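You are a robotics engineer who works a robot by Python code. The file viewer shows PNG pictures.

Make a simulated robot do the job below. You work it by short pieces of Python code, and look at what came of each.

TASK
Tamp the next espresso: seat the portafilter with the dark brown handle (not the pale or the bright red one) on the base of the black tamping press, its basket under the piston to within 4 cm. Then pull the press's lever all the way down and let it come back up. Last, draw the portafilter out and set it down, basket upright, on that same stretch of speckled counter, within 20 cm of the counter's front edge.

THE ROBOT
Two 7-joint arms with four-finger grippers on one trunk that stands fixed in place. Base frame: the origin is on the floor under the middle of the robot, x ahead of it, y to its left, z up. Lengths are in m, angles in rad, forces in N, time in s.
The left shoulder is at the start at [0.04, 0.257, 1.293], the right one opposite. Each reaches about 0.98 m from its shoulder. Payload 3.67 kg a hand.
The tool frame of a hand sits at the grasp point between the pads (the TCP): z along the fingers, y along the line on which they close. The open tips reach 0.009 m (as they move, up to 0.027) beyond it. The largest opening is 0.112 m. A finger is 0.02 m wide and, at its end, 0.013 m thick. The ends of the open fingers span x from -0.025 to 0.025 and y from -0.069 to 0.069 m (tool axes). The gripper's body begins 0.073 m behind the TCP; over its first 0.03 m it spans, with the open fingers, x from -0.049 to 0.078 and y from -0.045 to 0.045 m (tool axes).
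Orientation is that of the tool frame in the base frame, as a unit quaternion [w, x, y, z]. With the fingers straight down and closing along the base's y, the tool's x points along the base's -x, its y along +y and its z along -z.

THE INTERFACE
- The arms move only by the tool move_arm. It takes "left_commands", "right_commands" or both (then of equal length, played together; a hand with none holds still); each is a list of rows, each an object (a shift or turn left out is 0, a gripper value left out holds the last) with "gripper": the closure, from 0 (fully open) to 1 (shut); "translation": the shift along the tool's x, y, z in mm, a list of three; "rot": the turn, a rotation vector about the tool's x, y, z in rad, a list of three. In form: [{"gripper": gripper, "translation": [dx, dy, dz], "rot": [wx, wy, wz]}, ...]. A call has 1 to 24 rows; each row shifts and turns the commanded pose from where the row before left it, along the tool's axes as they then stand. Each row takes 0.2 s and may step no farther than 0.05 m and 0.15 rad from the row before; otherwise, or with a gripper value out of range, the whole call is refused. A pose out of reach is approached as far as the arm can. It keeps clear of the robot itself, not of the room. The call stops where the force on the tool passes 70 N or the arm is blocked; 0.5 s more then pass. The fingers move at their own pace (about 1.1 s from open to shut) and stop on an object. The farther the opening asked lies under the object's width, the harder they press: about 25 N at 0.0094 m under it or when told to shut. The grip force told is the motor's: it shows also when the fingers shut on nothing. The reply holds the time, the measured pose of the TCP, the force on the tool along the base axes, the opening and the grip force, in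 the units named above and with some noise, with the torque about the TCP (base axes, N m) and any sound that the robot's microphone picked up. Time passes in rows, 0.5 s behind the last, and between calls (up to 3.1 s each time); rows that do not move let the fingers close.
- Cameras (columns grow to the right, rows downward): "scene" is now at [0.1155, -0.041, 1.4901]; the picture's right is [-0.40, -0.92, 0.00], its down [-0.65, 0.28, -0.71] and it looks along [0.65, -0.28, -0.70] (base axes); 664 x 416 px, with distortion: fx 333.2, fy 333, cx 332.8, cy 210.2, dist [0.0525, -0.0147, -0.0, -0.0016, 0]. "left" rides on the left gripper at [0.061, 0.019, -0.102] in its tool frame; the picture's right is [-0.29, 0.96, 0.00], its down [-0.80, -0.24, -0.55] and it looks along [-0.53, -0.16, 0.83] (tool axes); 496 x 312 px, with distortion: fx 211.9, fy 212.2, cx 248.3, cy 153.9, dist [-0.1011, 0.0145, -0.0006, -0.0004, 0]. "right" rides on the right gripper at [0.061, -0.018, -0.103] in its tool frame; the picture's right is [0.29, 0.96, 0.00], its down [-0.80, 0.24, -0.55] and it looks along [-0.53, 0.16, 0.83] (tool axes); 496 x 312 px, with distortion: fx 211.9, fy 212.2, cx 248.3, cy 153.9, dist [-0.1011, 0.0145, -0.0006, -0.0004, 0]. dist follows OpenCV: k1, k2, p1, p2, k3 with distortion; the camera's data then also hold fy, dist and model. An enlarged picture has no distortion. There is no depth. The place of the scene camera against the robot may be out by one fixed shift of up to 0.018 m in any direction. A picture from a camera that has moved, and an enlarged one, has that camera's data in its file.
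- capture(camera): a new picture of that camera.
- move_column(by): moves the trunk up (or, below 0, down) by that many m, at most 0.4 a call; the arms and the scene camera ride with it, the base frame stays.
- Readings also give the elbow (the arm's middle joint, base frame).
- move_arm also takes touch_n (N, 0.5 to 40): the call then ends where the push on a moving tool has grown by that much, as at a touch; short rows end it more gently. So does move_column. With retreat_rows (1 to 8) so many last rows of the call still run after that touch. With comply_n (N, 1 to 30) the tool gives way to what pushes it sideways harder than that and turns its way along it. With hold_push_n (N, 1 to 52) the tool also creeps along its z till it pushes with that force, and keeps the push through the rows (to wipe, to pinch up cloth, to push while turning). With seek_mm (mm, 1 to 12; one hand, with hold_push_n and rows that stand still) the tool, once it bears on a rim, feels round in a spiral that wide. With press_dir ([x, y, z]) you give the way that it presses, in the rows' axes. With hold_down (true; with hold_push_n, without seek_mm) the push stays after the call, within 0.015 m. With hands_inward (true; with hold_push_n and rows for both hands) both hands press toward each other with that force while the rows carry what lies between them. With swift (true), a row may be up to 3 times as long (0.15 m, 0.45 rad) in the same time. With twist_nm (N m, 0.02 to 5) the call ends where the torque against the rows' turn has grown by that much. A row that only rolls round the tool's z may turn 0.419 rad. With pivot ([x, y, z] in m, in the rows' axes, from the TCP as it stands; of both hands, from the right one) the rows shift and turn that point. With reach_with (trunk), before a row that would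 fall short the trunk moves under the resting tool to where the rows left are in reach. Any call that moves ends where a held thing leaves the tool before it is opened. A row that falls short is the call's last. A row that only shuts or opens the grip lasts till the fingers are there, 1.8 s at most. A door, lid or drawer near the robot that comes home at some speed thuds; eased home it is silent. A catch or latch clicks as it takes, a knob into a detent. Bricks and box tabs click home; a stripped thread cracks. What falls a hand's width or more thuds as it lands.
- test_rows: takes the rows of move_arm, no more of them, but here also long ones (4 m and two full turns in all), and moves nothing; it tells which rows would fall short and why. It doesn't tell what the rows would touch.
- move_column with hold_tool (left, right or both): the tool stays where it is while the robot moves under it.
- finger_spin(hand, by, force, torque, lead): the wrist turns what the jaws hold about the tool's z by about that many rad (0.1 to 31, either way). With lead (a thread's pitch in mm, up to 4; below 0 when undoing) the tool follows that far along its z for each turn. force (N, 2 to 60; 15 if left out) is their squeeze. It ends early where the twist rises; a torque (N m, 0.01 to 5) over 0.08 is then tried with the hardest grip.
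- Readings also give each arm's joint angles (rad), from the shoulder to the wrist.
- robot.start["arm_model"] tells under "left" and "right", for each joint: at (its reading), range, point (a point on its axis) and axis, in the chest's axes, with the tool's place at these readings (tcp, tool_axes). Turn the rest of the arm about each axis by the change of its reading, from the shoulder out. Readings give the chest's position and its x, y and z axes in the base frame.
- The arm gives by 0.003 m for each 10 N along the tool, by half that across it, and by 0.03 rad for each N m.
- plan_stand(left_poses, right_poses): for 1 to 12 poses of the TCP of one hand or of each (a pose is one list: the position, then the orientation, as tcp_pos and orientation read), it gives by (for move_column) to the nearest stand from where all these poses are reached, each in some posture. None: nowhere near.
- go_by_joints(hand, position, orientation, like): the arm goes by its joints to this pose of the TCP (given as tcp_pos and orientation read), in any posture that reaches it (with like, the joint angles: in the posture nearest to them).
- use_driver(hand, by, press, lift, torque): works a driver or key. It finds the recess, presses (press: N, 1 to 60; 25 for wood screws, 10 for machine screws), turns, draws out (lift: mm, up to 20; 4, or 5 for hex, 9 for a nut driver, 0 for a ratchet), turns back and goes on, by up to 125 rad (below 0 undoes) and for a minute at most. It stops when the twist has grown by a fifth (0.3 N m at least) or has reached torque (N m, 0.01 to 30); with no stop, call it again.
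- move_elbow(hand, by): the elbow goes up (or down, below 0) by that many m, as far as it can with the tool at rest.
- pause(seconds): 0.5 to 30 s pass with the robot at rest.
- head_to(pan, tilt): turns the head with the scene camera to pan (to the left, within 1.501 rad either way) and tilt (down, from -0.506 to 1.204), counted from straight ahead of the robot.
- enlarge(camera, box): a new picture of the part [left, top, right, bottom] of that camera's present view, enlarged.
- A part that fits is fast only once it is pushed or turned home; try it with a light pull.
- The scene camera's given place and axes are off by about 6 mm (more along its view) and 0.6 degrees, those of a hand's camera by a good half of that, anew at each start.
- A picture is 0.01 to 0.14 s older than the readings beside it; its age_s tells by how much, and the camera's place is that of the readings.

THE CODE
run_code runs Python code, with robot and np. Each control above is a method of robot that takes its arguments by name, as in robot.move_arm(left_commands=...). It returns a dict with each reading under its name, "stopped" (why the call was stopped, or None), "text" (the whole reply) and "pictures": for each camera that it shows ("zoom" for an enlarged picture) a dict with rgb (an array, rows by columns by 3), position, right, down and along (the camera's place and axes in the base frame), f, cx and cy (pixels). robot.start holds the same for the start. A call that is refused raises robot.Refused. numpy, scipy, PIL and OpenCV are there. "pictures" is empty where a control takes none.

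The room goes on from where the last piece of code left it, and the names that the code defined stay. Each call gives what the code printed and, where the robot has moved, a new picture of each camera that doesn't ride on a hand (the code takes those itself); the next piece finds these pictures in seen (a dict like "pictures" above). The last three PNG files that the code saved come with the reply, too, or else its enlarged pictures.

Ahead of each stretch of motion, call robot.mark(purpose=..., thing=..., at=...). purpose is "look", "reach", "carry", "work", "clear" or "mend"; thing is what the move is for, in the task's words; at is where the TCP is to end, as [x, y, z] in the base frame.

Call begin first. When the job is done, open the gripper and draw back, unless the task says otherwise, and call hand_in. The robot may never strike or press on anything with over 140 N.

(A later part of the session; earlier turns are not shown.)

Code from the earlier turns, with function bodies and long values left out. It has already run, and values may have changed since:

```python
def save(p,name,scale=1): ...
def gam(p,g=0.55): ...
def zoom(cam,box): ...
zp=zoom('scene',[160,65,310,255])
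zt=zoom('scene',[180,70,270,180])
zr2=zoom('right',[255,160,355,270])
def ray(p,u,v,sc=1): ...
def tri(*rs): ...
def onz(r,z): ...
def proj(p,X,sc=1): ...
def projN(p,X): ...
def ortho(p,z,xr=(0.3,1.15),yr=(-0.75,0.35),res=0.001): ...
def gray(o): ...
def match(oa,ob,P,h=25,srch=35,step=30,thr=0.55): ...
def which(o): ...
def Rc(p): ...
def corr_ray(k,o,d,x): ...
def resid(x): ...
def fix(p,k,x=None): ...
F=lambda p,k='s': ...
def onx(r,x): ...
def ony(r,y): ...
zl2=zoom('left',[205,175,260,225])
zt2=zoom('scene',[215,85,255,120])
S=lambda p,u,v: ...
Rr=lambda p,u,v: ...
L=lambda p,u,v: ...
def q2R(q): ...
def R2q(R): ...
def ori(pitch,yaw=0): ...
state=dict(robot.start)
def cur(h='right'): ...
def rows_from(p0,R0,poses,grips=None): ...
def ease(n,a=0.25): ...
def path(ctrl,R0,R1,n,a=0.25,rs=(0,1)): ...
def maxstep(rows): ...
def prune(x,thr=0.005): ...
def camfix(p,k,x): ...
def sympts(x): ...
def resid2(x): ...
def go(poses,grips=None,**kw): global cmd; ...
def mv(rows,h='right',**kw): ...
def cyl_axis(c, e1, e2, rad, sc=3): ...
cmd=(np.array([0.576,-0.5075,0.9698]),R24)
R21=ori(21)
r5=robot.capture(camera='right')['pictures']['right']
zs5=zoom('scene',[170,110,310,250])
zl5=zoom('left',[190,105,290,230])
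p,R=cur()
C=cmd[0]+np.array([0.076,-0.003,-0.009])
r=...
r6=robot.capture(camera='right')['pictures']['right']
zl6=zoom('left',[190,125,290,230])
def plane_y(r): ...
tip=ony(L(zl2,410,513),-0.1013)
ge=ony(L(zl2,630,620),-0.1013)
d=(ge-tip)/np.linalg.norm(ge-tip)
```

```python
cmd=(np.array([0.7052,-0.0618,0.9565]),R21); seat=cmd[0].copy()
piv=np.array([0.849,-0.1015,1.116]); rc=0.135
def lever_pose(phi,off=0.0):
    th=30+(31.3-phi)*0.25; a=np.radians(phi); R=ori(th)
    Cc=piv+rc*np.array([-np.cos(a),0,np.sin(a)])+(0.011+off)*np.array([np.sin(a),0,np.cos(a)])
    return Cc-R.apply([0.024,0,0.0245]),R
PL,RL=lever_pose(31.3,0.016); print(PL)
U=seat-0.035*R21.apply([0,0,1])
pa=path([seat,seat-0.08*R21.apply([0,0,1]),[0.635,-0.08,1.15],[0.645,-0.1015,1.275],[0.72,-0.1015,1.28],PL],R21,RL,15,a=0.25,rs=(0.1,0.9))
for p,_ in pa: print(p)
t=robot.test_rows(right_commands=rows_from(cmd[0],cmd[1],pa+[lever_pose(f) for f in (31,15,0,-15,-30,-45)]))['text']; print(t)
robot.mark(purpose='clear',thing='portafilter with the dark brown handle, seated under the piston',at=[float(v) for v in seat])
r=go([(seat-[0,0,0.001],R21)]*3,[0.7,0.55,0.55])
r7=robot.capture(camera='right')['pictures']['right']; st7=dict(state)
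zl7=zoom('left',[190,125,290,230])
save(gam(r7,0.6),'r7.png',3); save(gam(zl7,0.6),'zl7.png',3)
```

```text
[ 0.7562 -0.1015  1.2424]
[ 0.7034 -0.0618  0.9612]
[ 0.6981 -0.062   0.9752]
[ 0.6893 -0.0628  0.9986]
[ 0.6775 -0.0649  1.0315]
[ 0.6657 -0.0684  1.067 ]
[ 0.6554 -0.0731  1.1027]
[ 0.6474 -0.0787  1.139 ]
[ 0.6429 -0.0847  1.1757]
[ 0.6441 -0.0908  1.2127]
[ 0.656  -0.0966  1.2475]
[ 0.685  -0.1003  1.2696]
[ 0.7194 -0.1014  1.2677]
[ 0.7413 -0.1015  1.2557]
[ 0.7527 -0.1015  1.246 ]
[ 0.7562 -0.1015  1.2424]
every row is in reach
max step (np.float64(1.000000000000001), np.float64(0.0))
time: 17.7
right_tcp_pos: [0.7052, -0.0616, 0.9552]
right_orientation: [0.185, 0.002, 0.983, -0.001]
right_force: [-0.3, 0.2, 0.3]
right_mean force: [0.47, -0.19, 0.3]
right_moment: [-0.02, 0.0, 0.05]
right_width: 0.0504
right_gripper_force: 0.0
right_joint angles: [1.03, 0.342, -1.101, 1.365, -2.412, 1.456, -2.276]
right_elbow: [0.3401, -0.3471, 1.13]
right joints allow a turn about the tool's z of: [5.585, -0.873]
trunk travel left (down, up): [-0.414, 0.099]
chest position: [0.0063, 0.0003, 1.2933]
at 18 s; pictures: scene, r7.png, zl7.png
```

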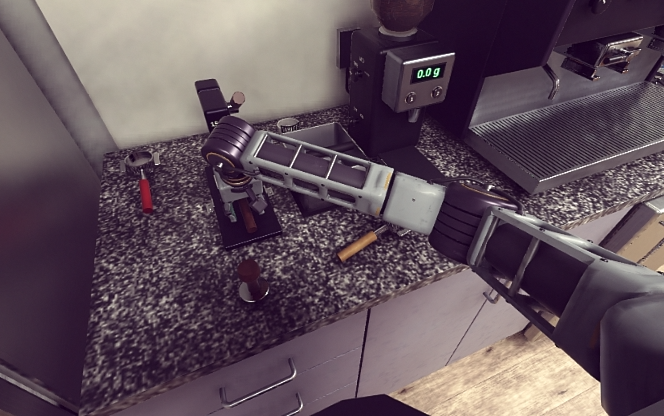

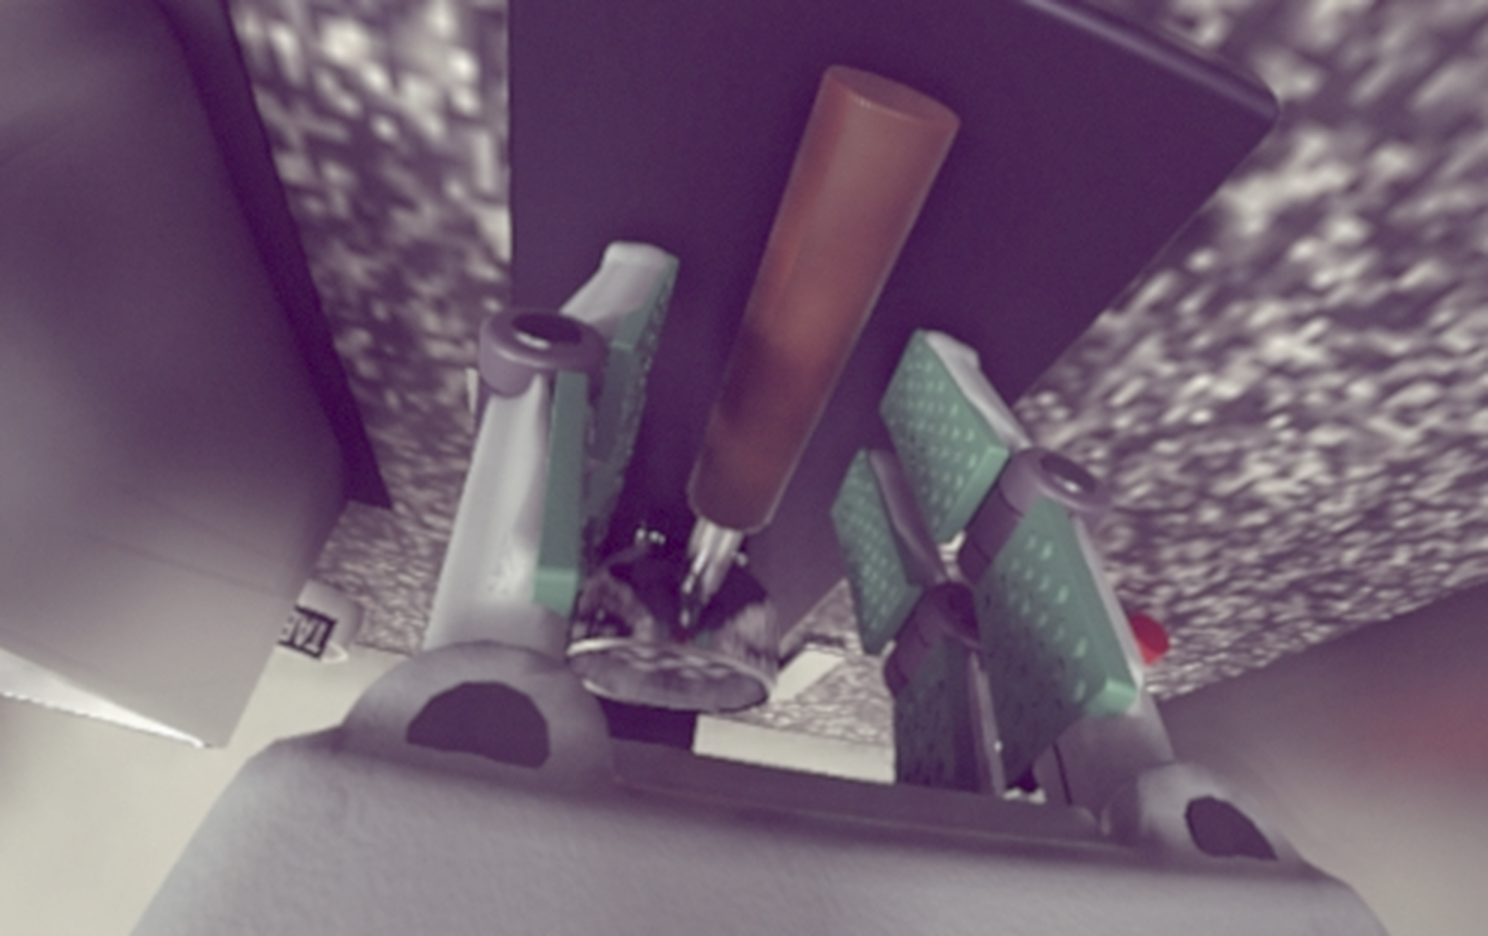

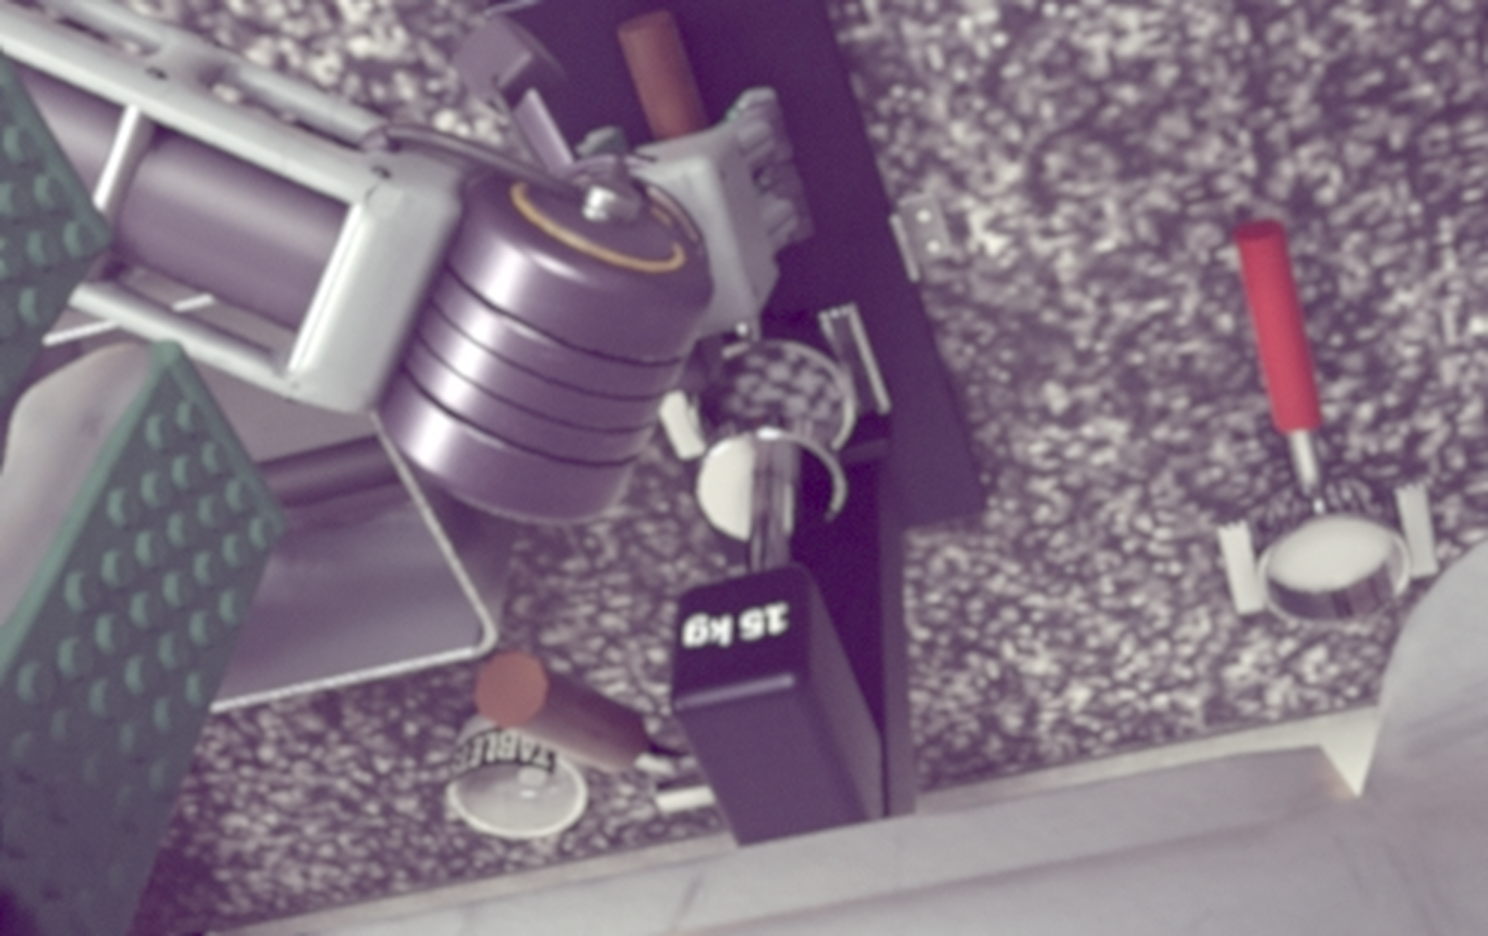

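```python
robot.mark(purpose='reach',thing="the press's lever",at=[float(v) for v in PL])
r=go(pa,[None]*5+[1.0]*10)
r8=robot.capture(camera='right')['pictures']['right']; st8=dict(state)
zl8=zoom('left',[170,125,290,230]); zs8=zoom('scene',[170,50,310,250])
save(gam(r8,0.6),'r8.png',3); save(gam(zl8,0.6),'zl8.png',3); save(gam(zs8,0.6),'zs8.png',2)
```

```text
max step (np.float64(37.520727406793526), np.float64(0.017427474039884275))
time: 21.2
right_tcp_pos: [0.7555, -0.1026, 1.243]
right_orientation: [0.259, 0.0, 0.966, 0.0]
right_force: [0.2, 0.0, -0.8]
right_moment: [0.02, 0.0, -0.02]
right_width: 0.0002
right_gripper_force: 20.2
right_joint angles: [1.48, 0.38, -1.065, 1.318, -2.183, 1.635, -2.374]
right_elbow: [0.3786, -0.3603, 1.2762]
right joints allow a turn about the tool's z of: [5.585, -0.698]
trunk travel left (down, up): [-0.414, 0.099]
chest position: [0.0063, -0.0009, 1.2919]
at 21 s; pictures: scene, r8.png, zl8.png, zs8.png
```

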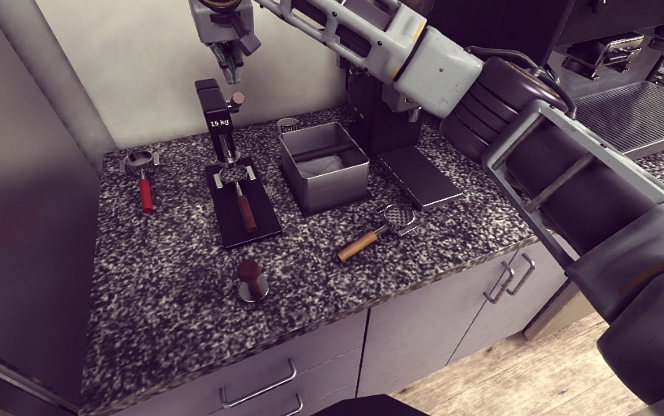

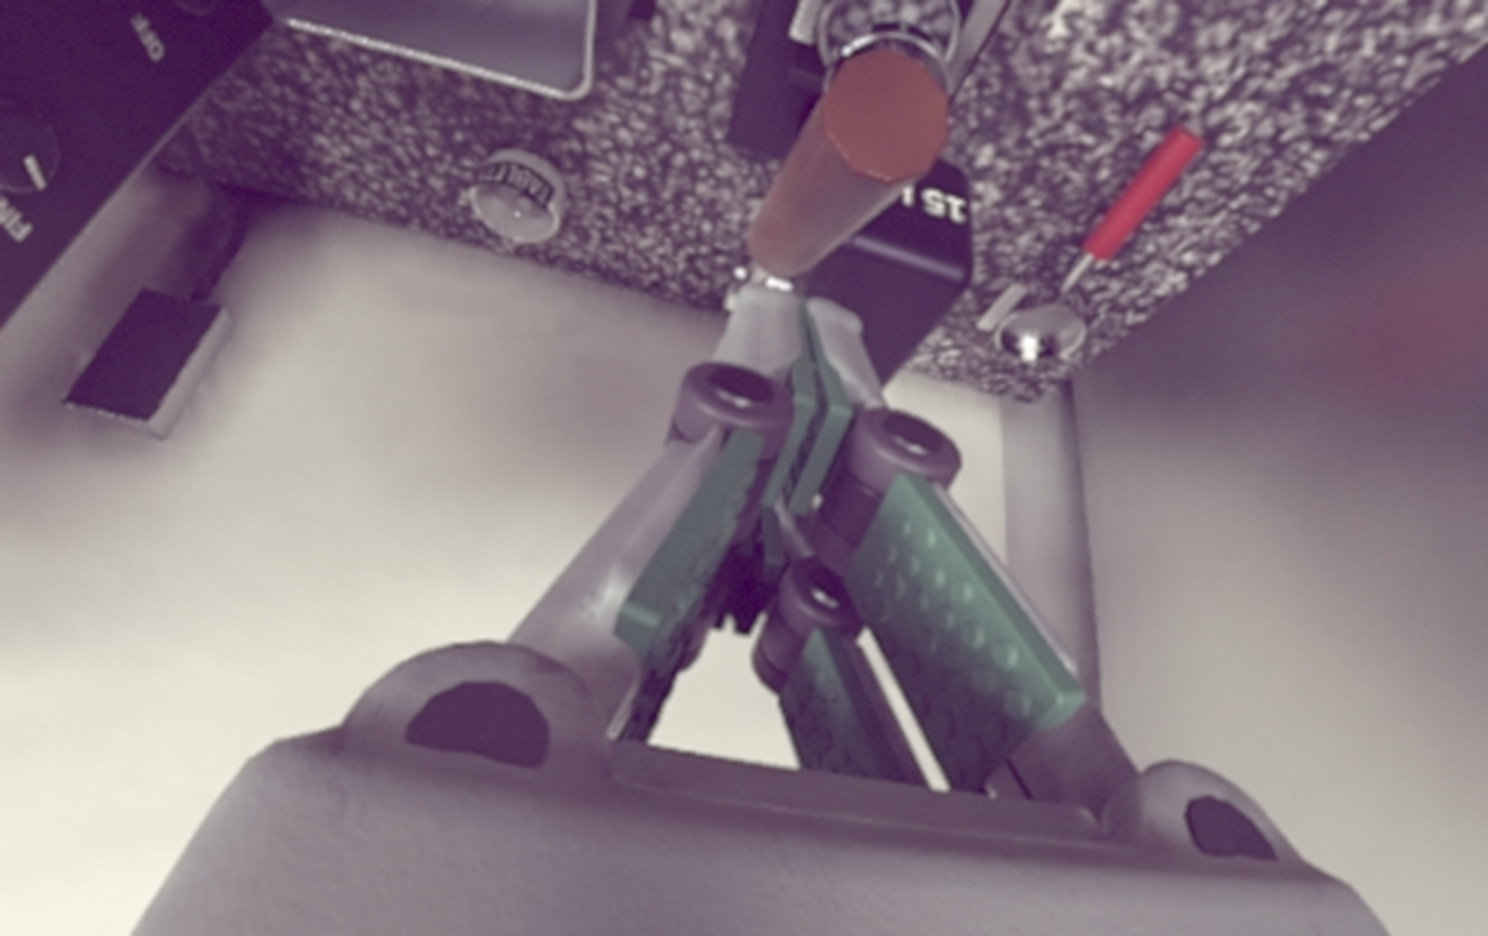

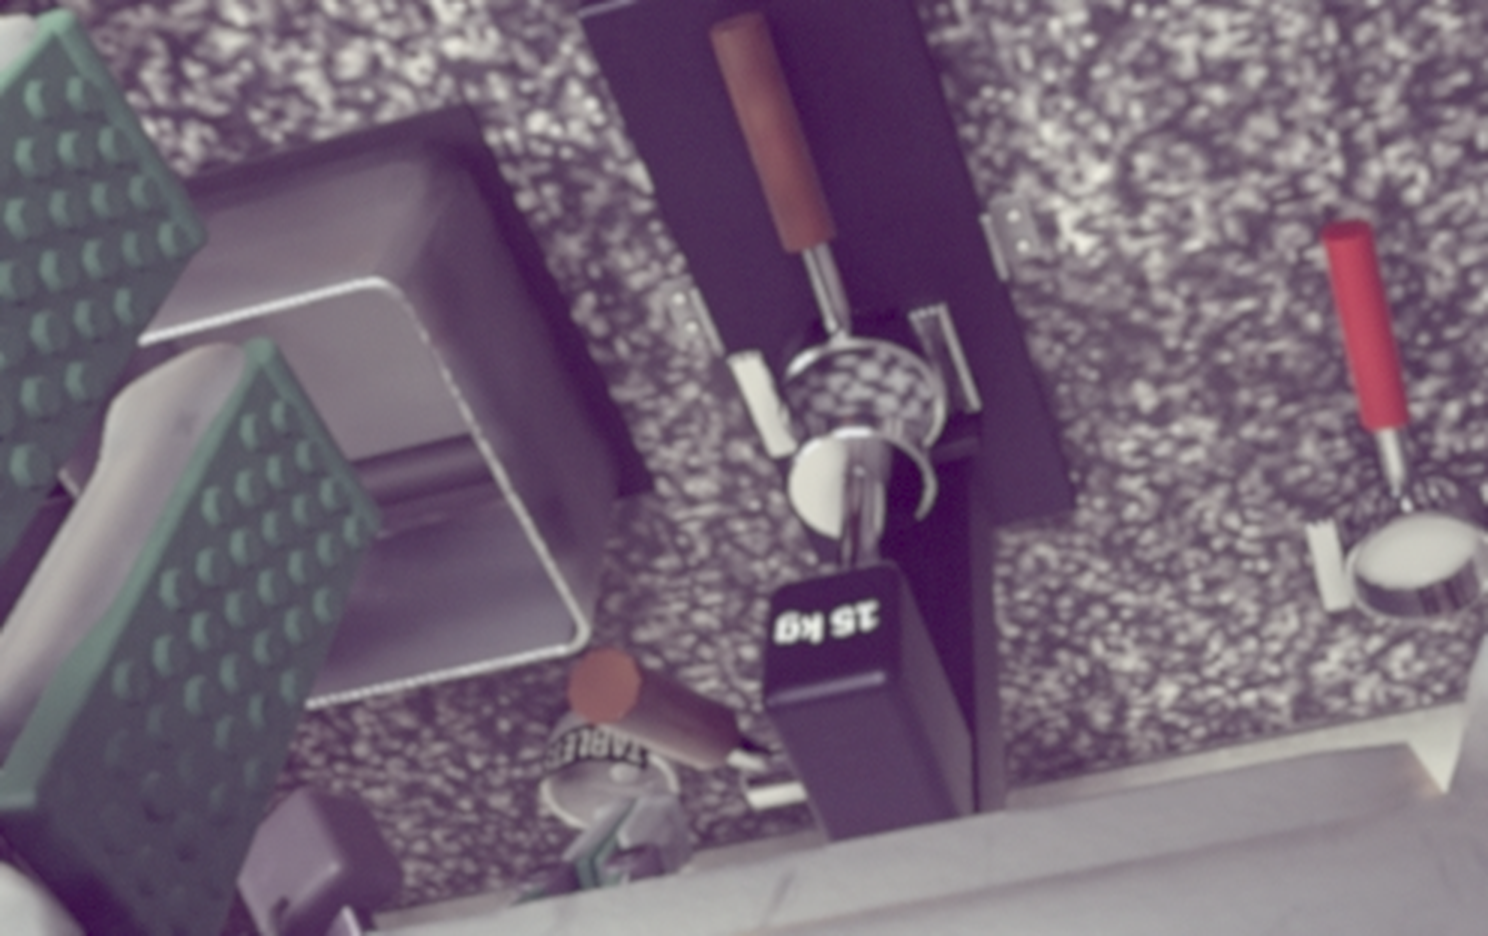

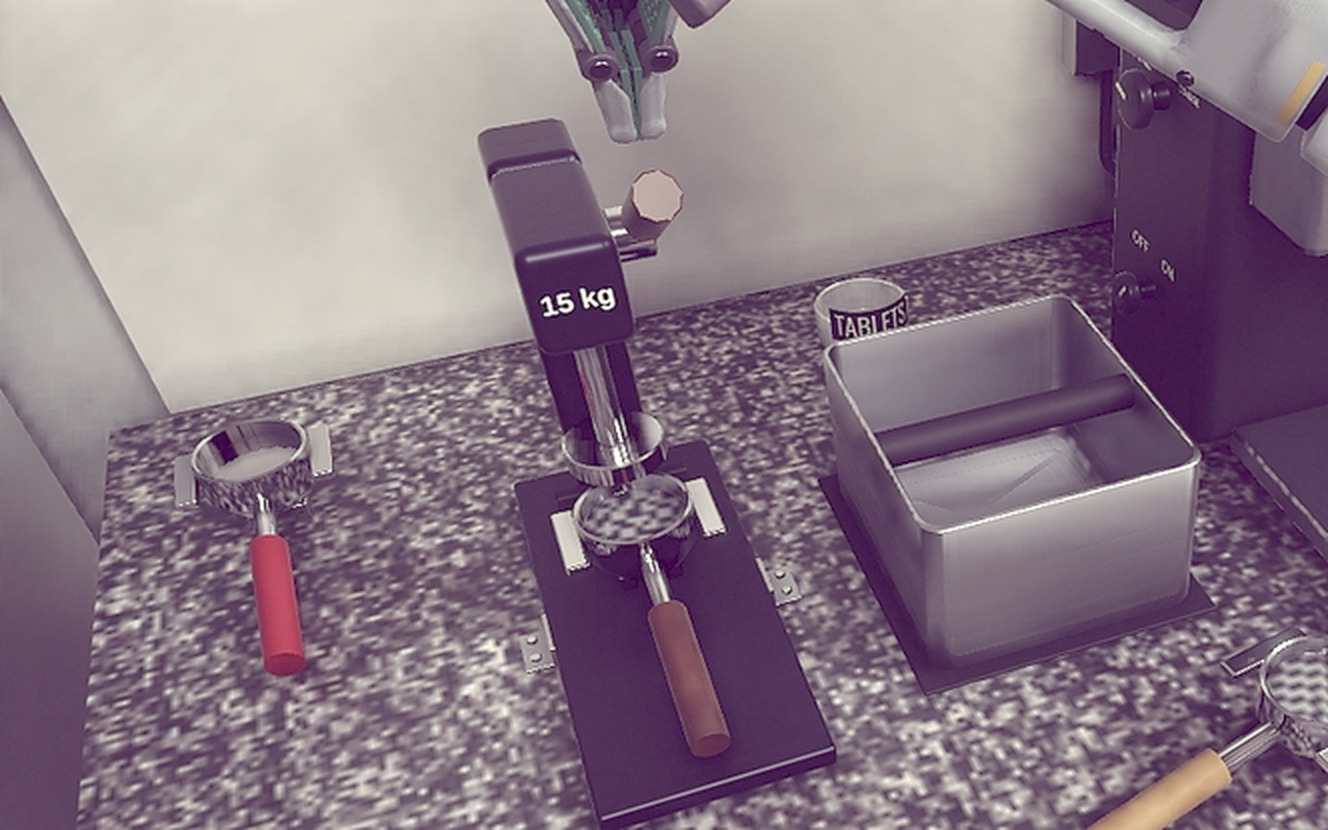

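```python
print('tip',tri(Rr(r8,886,114),S(zs8,657,195),L(zl8,605,686)))
print('finger',tri(Rr(r8,803,296),S(zs8,639,138)))
print('grip end',tri(Rr(r8,789,237),S(zt2,648,432),L(zl2,630,620)))
p,R=cur(); print('model corner',p+R.apply([0.024,0,0.0245]))
print('rim',tri(S(zs8,633,510),L(zl8,862,408)),'piston',tri(S(zs8,612,441),L(zl8,862,484)))
print('end',tri(S(zs8,712,745),L(zl8,737,22)),'start',tri(S(zs8,667,612),L(zl8,808,241)))
```

```text
tip (array([ 0.7113, -0.1003,  1.1999]), array([0.0019, 0.0007, 0.0022]))
finger (array([ 0.7441, -0.1022,  1.2111]), array([0., 0.]))
grip end (array([ 0.7848, -0.0999,  1.154 ]), array([0.0017, 0.0009, 0.0022]))
model corner [ 0.747  -0.1026  1.2098]
rim (array([ 0.8225, -0.0626,  0.9563]), array([0.0006, 0.0006])) piston (array([ 0.8198, -0.0607,  1.0088]), array([0.0003, 0.0003]))
end (array([ 0.6542, -0.063 ,  0.918 ]), array([0.0004, 0.0004])) start (array([ 0.7476, -0.063 ,  0.9368]), array([0.0005, 0.0005]))
at 21 s; pictures: none, as the robot has not moved
```

```python
piv=np.array([0.848,-0.1003,1.117])
robot.mark(purpose='work',thing="the press's lever, pulled all the way down",at=[float(v) for v in lever_pose(-32)[0]])
r=go([lever_pose(31.3,0.008)]+[lever_pose(f) for f in np.linspace(31.3,0,10)],touch_n=28)
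r9=robot.capture(camera='right')['pictures']['right']; st9=dict(state)
zl9=zoom('left',[170,125,290,230]); zs9=zoom('scene',[170,50,310,250])
save(gam(r9,0.6),'r9.png',3); save(gam(zl9,0.6),'zl9.png',3); save(gam(zs9,0.6),'zs9.png',2)
```

```text
max step (np.float64(8.41448091376788), np.float64(0.015174668218728586))
time: 25.1
right_tcp_pos: [0.7165, -0.0992, 1.1638]
right_orientation: [0.325, 0.0, 0.946, 0.0]
right_force: [-0.7, 1.2, 4.9]
right_moment: [-0.03, 0.01, 0.01]
right_width: 0.0002
right_gripper_force: 17.6
right_joint angles: [1.299, 0.531, -1.115, 1.646, -2.349, 1.517, -2.196]
right_elbow: [0.3505, -0.4099, 1.2226]
right joints allow a turn about the tool's z of: [5.585, -0.873]
trunk travel left (down, up): [-0.414, 0.099]
chest position: [0.0061, -0.0, 1.2929]
at 25 s; pictures: scene, r9.png, zl9.png, zs9.png
```

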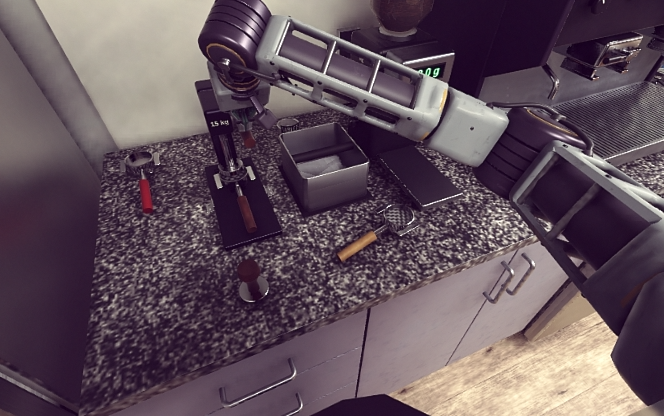

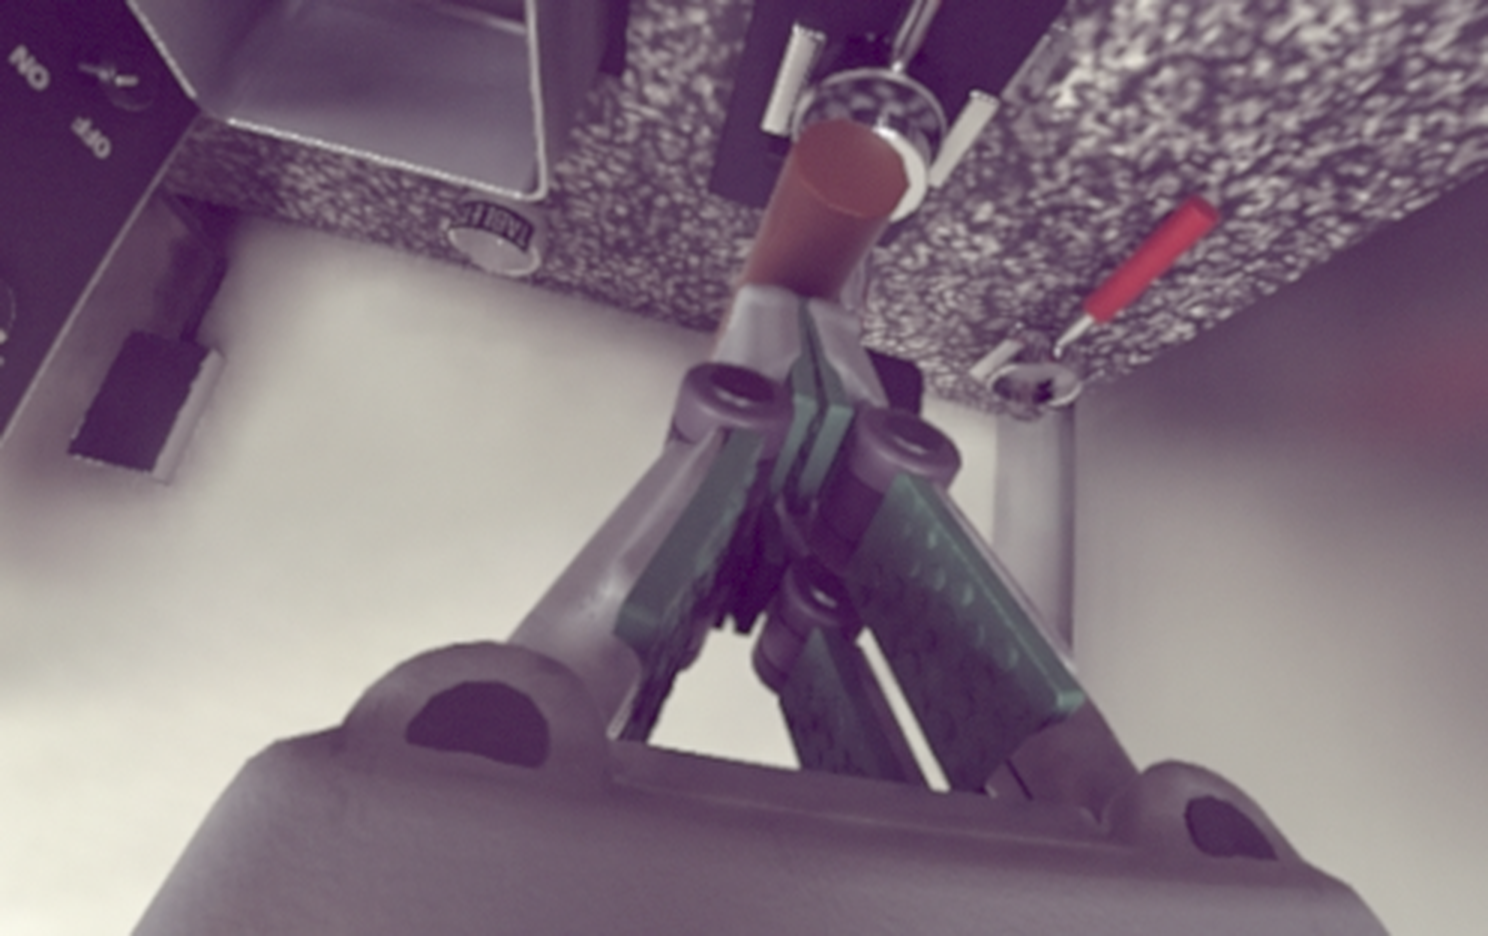

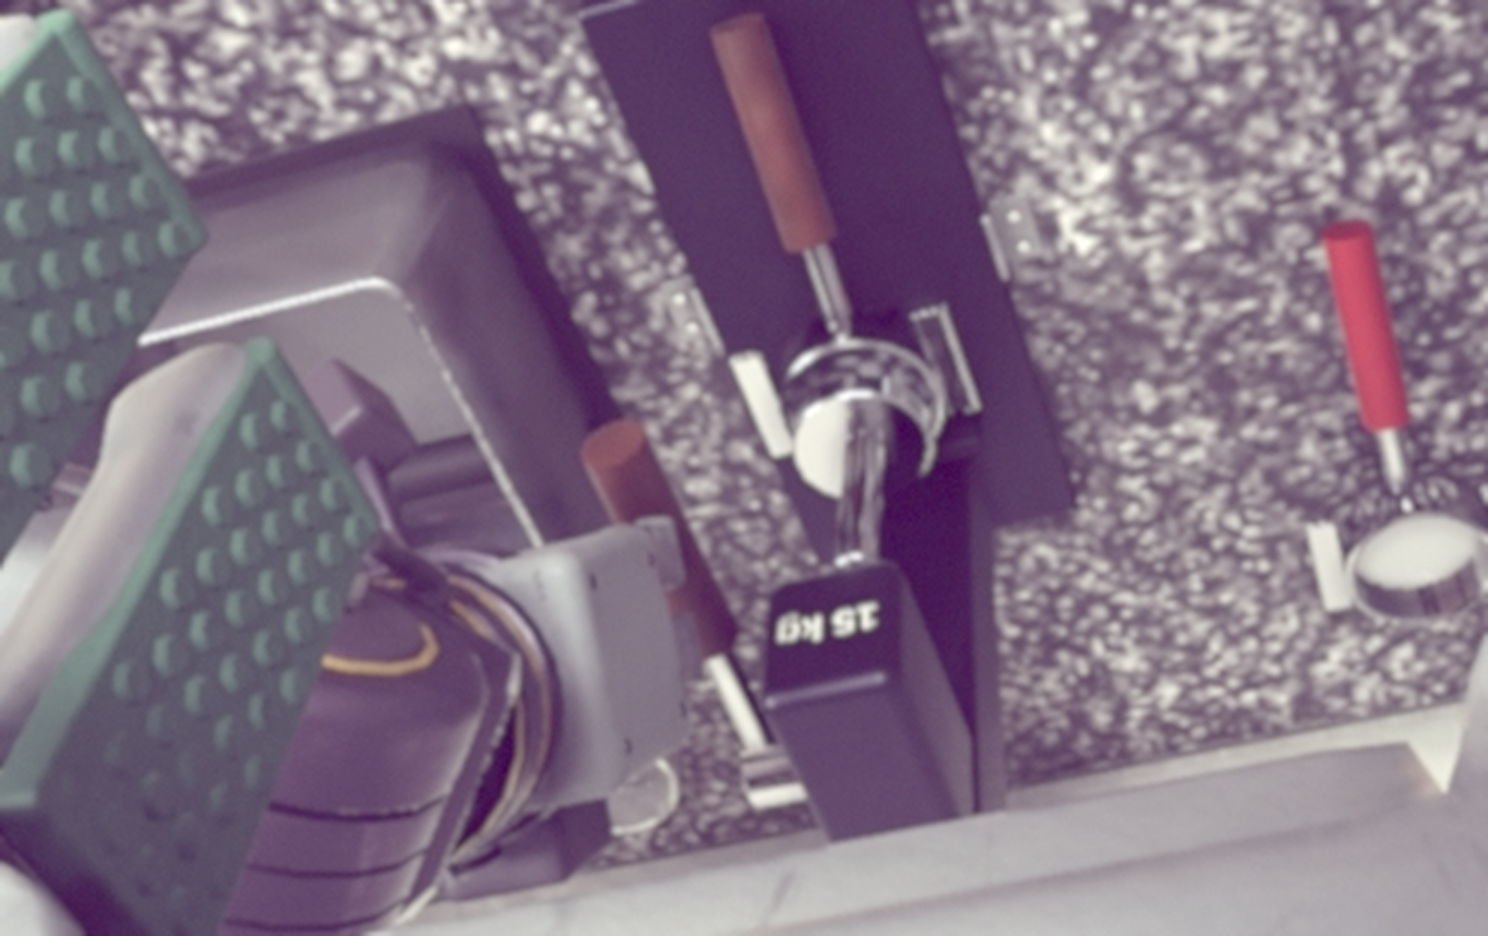

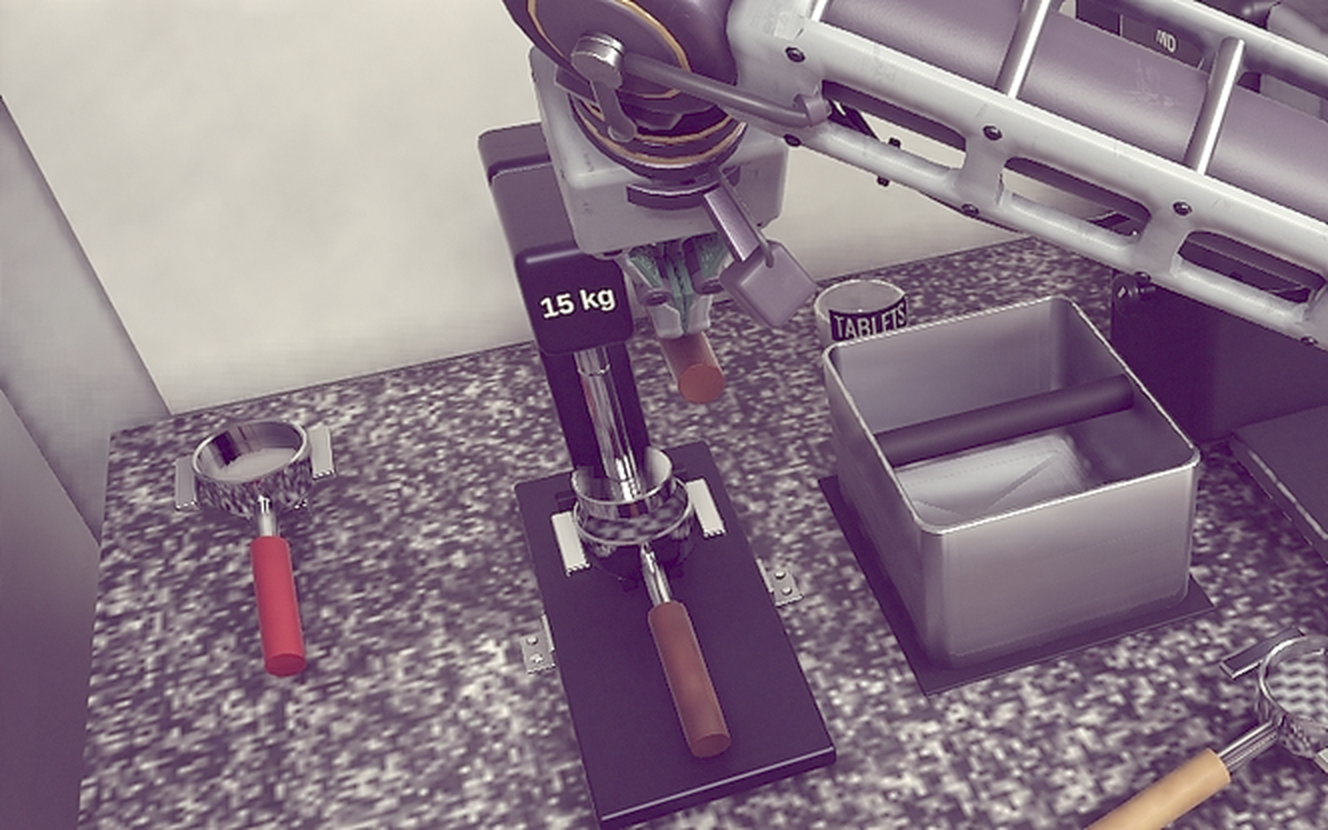

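```python
phis=np.arange(-2,-45,-2.0)
r=go([lever_pose(f) for f in phis],touch_n=10)
def phi_now():
    p,R=cur(); c=p+R.apply([0.024,0,0.0245])-piv
    return np.degrees(np.arctan2(c[2],-c[0])-np.arctan2(0.011,rc))
print('phi',phi_now())
r10=robot.capture(camera='right')['pictures']['right']; st10=dict(state)
zl10=zoom('left',[170,125,290,230]); zs10=zoom('scene',[170,50,310,250])
save(gam(r10,0.6),'r10.png',3); save(gam(zl10,0.6),'zl10.png',3); save(gam(zs10,0.6),'zs10.png',2)
```

```text
max step (np.float64(4.723263797930912), np.float64(0.00872664625997181))
time: 27.6
right_tcp_pos: [0.7157, -0.0998, 1.1321]
right_orientation: [0.36, -0.002, 0.933, 0.0]
right_force: [-1.1, -0.6, 5.2]
right_moment: [0.05, 0.03, -0.02]
right_width: 0.0002
right_gripper_force: 17.0
right_joint angles: [1.23, 0.565, -1.143, 1.709, -2.459, 1.436, -2.145]
right_elbow: [0.3389, -0.4203, 1.2033]
right joints allow a turn about the tool's z of: [5.411, -1.047]
trunk travel left (down, up): [-0.414, 0.099]
chest position: [0.0062, -0.0002, 1.2929]
stopped in row 10 (right hand): the force on the tool changed by as much as was asked; the commanded pose now lies on the row's line, as far along as the tool got
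phi -12.822782128458698
at 28 s; pictures: scene, r10.png, zl10.png, zs10.png
```

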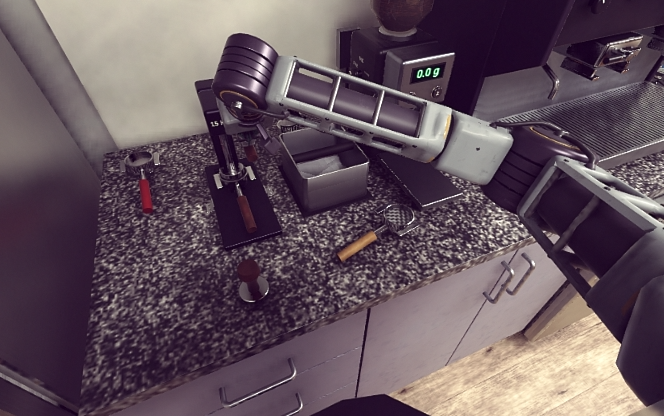

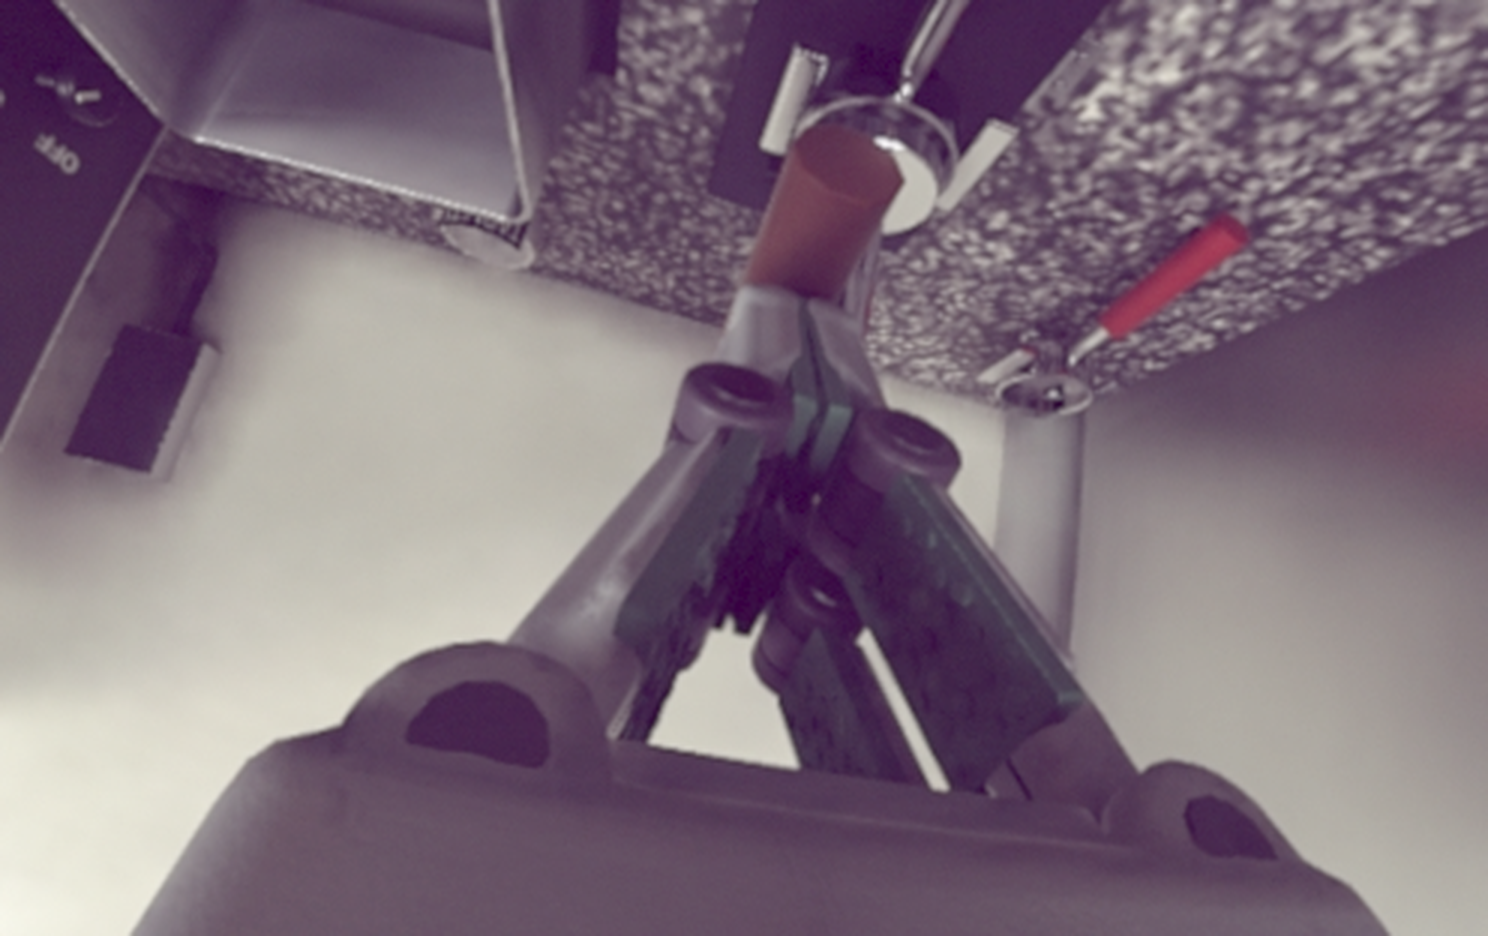

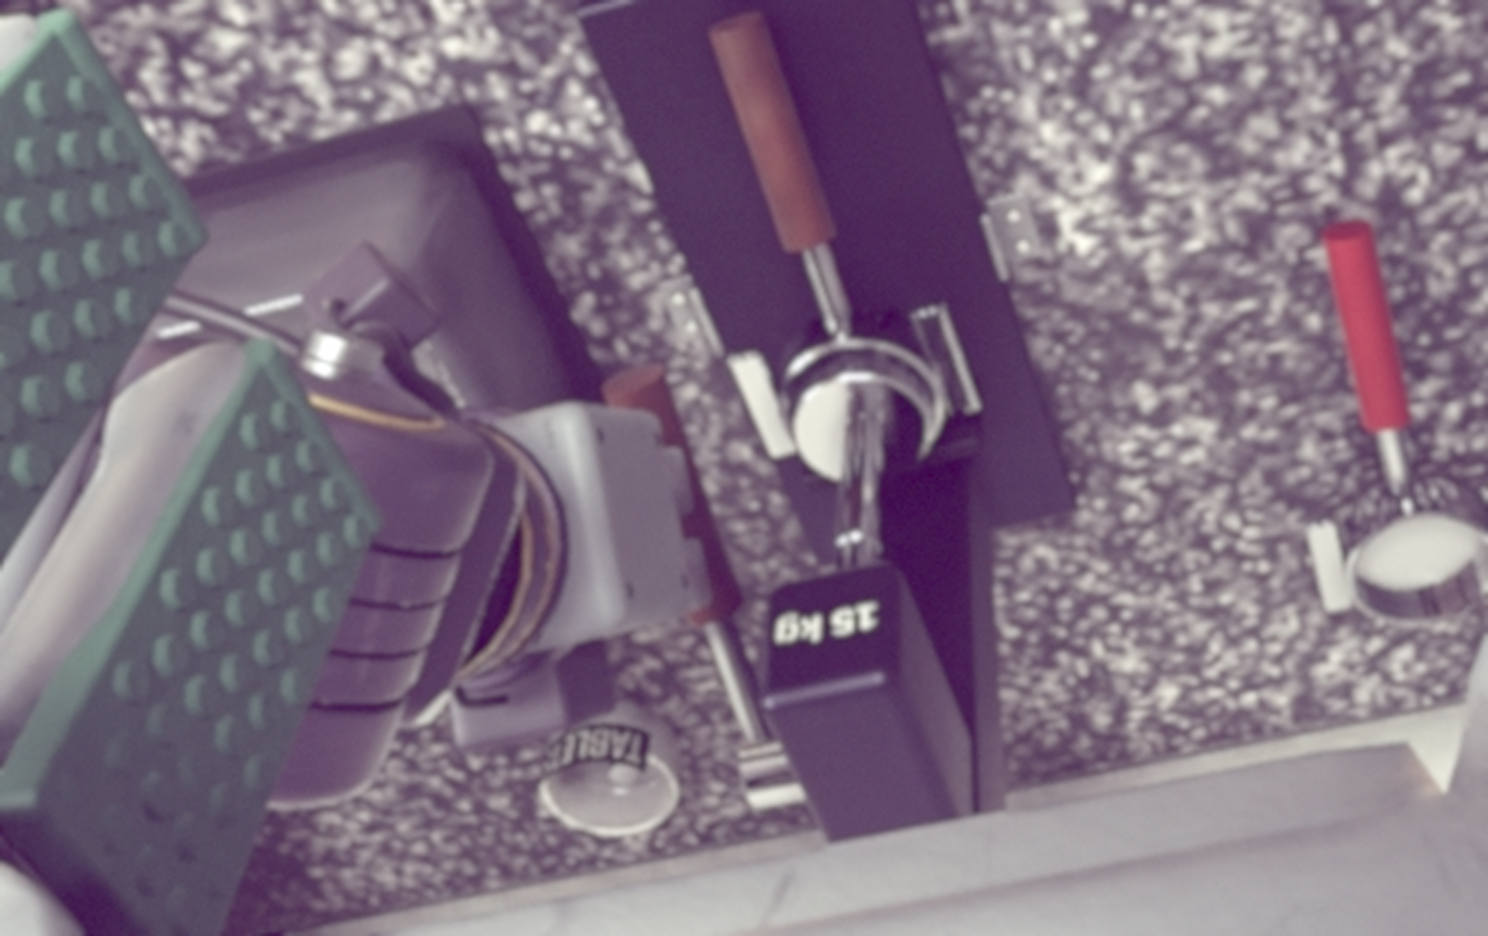

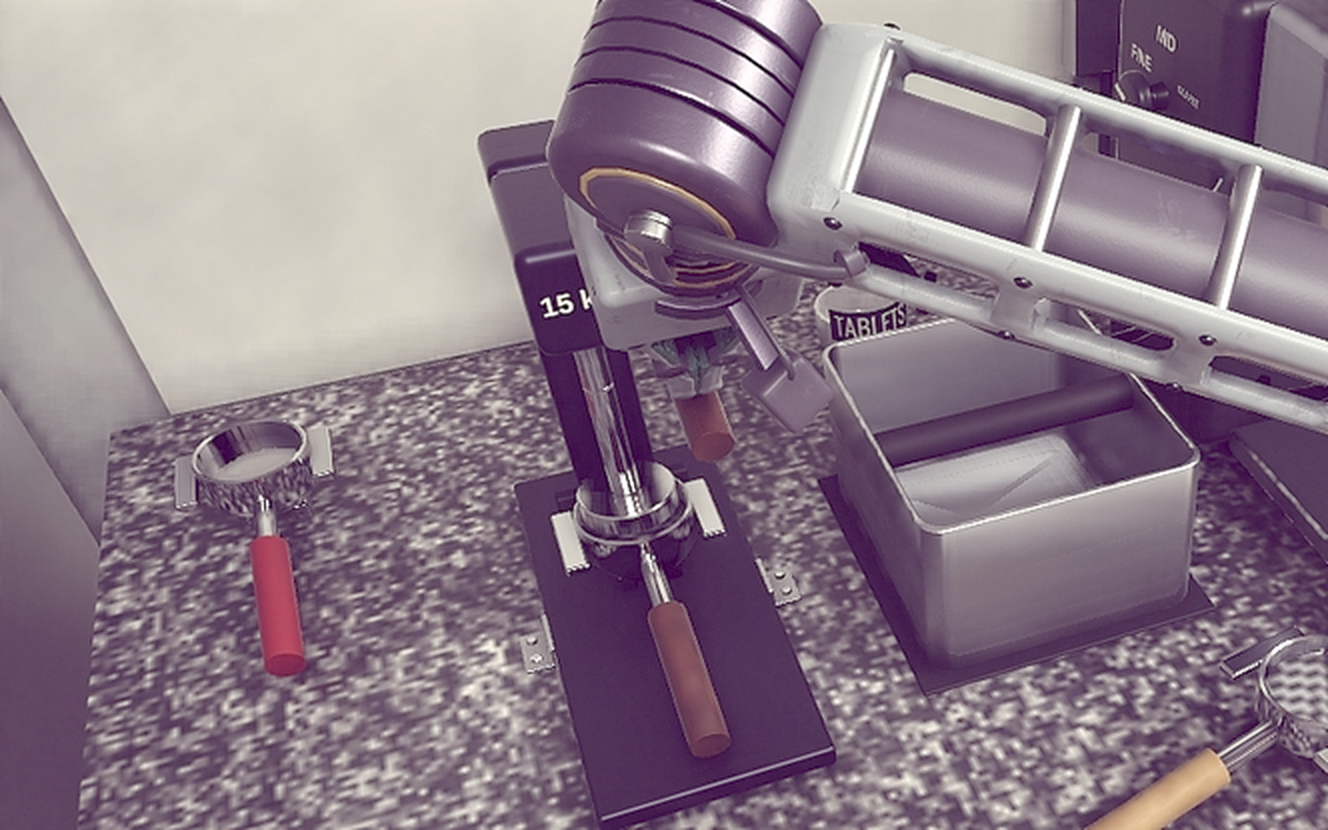

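```python
zsa=zoom('scene',[212,150,256,190]); zla=zoom('left',[225,160,265,190]); zra=zoom('right',[245,5,345,90])
save(gam(zsa,0.6),'zsa.png',2); save(gam(zla,0.6),'zla.png',3); save(gam(zra,0.6),'zra.png',3)
```

```text
at 28 s; pictures: zsa.png, zla.png, zra.png
```

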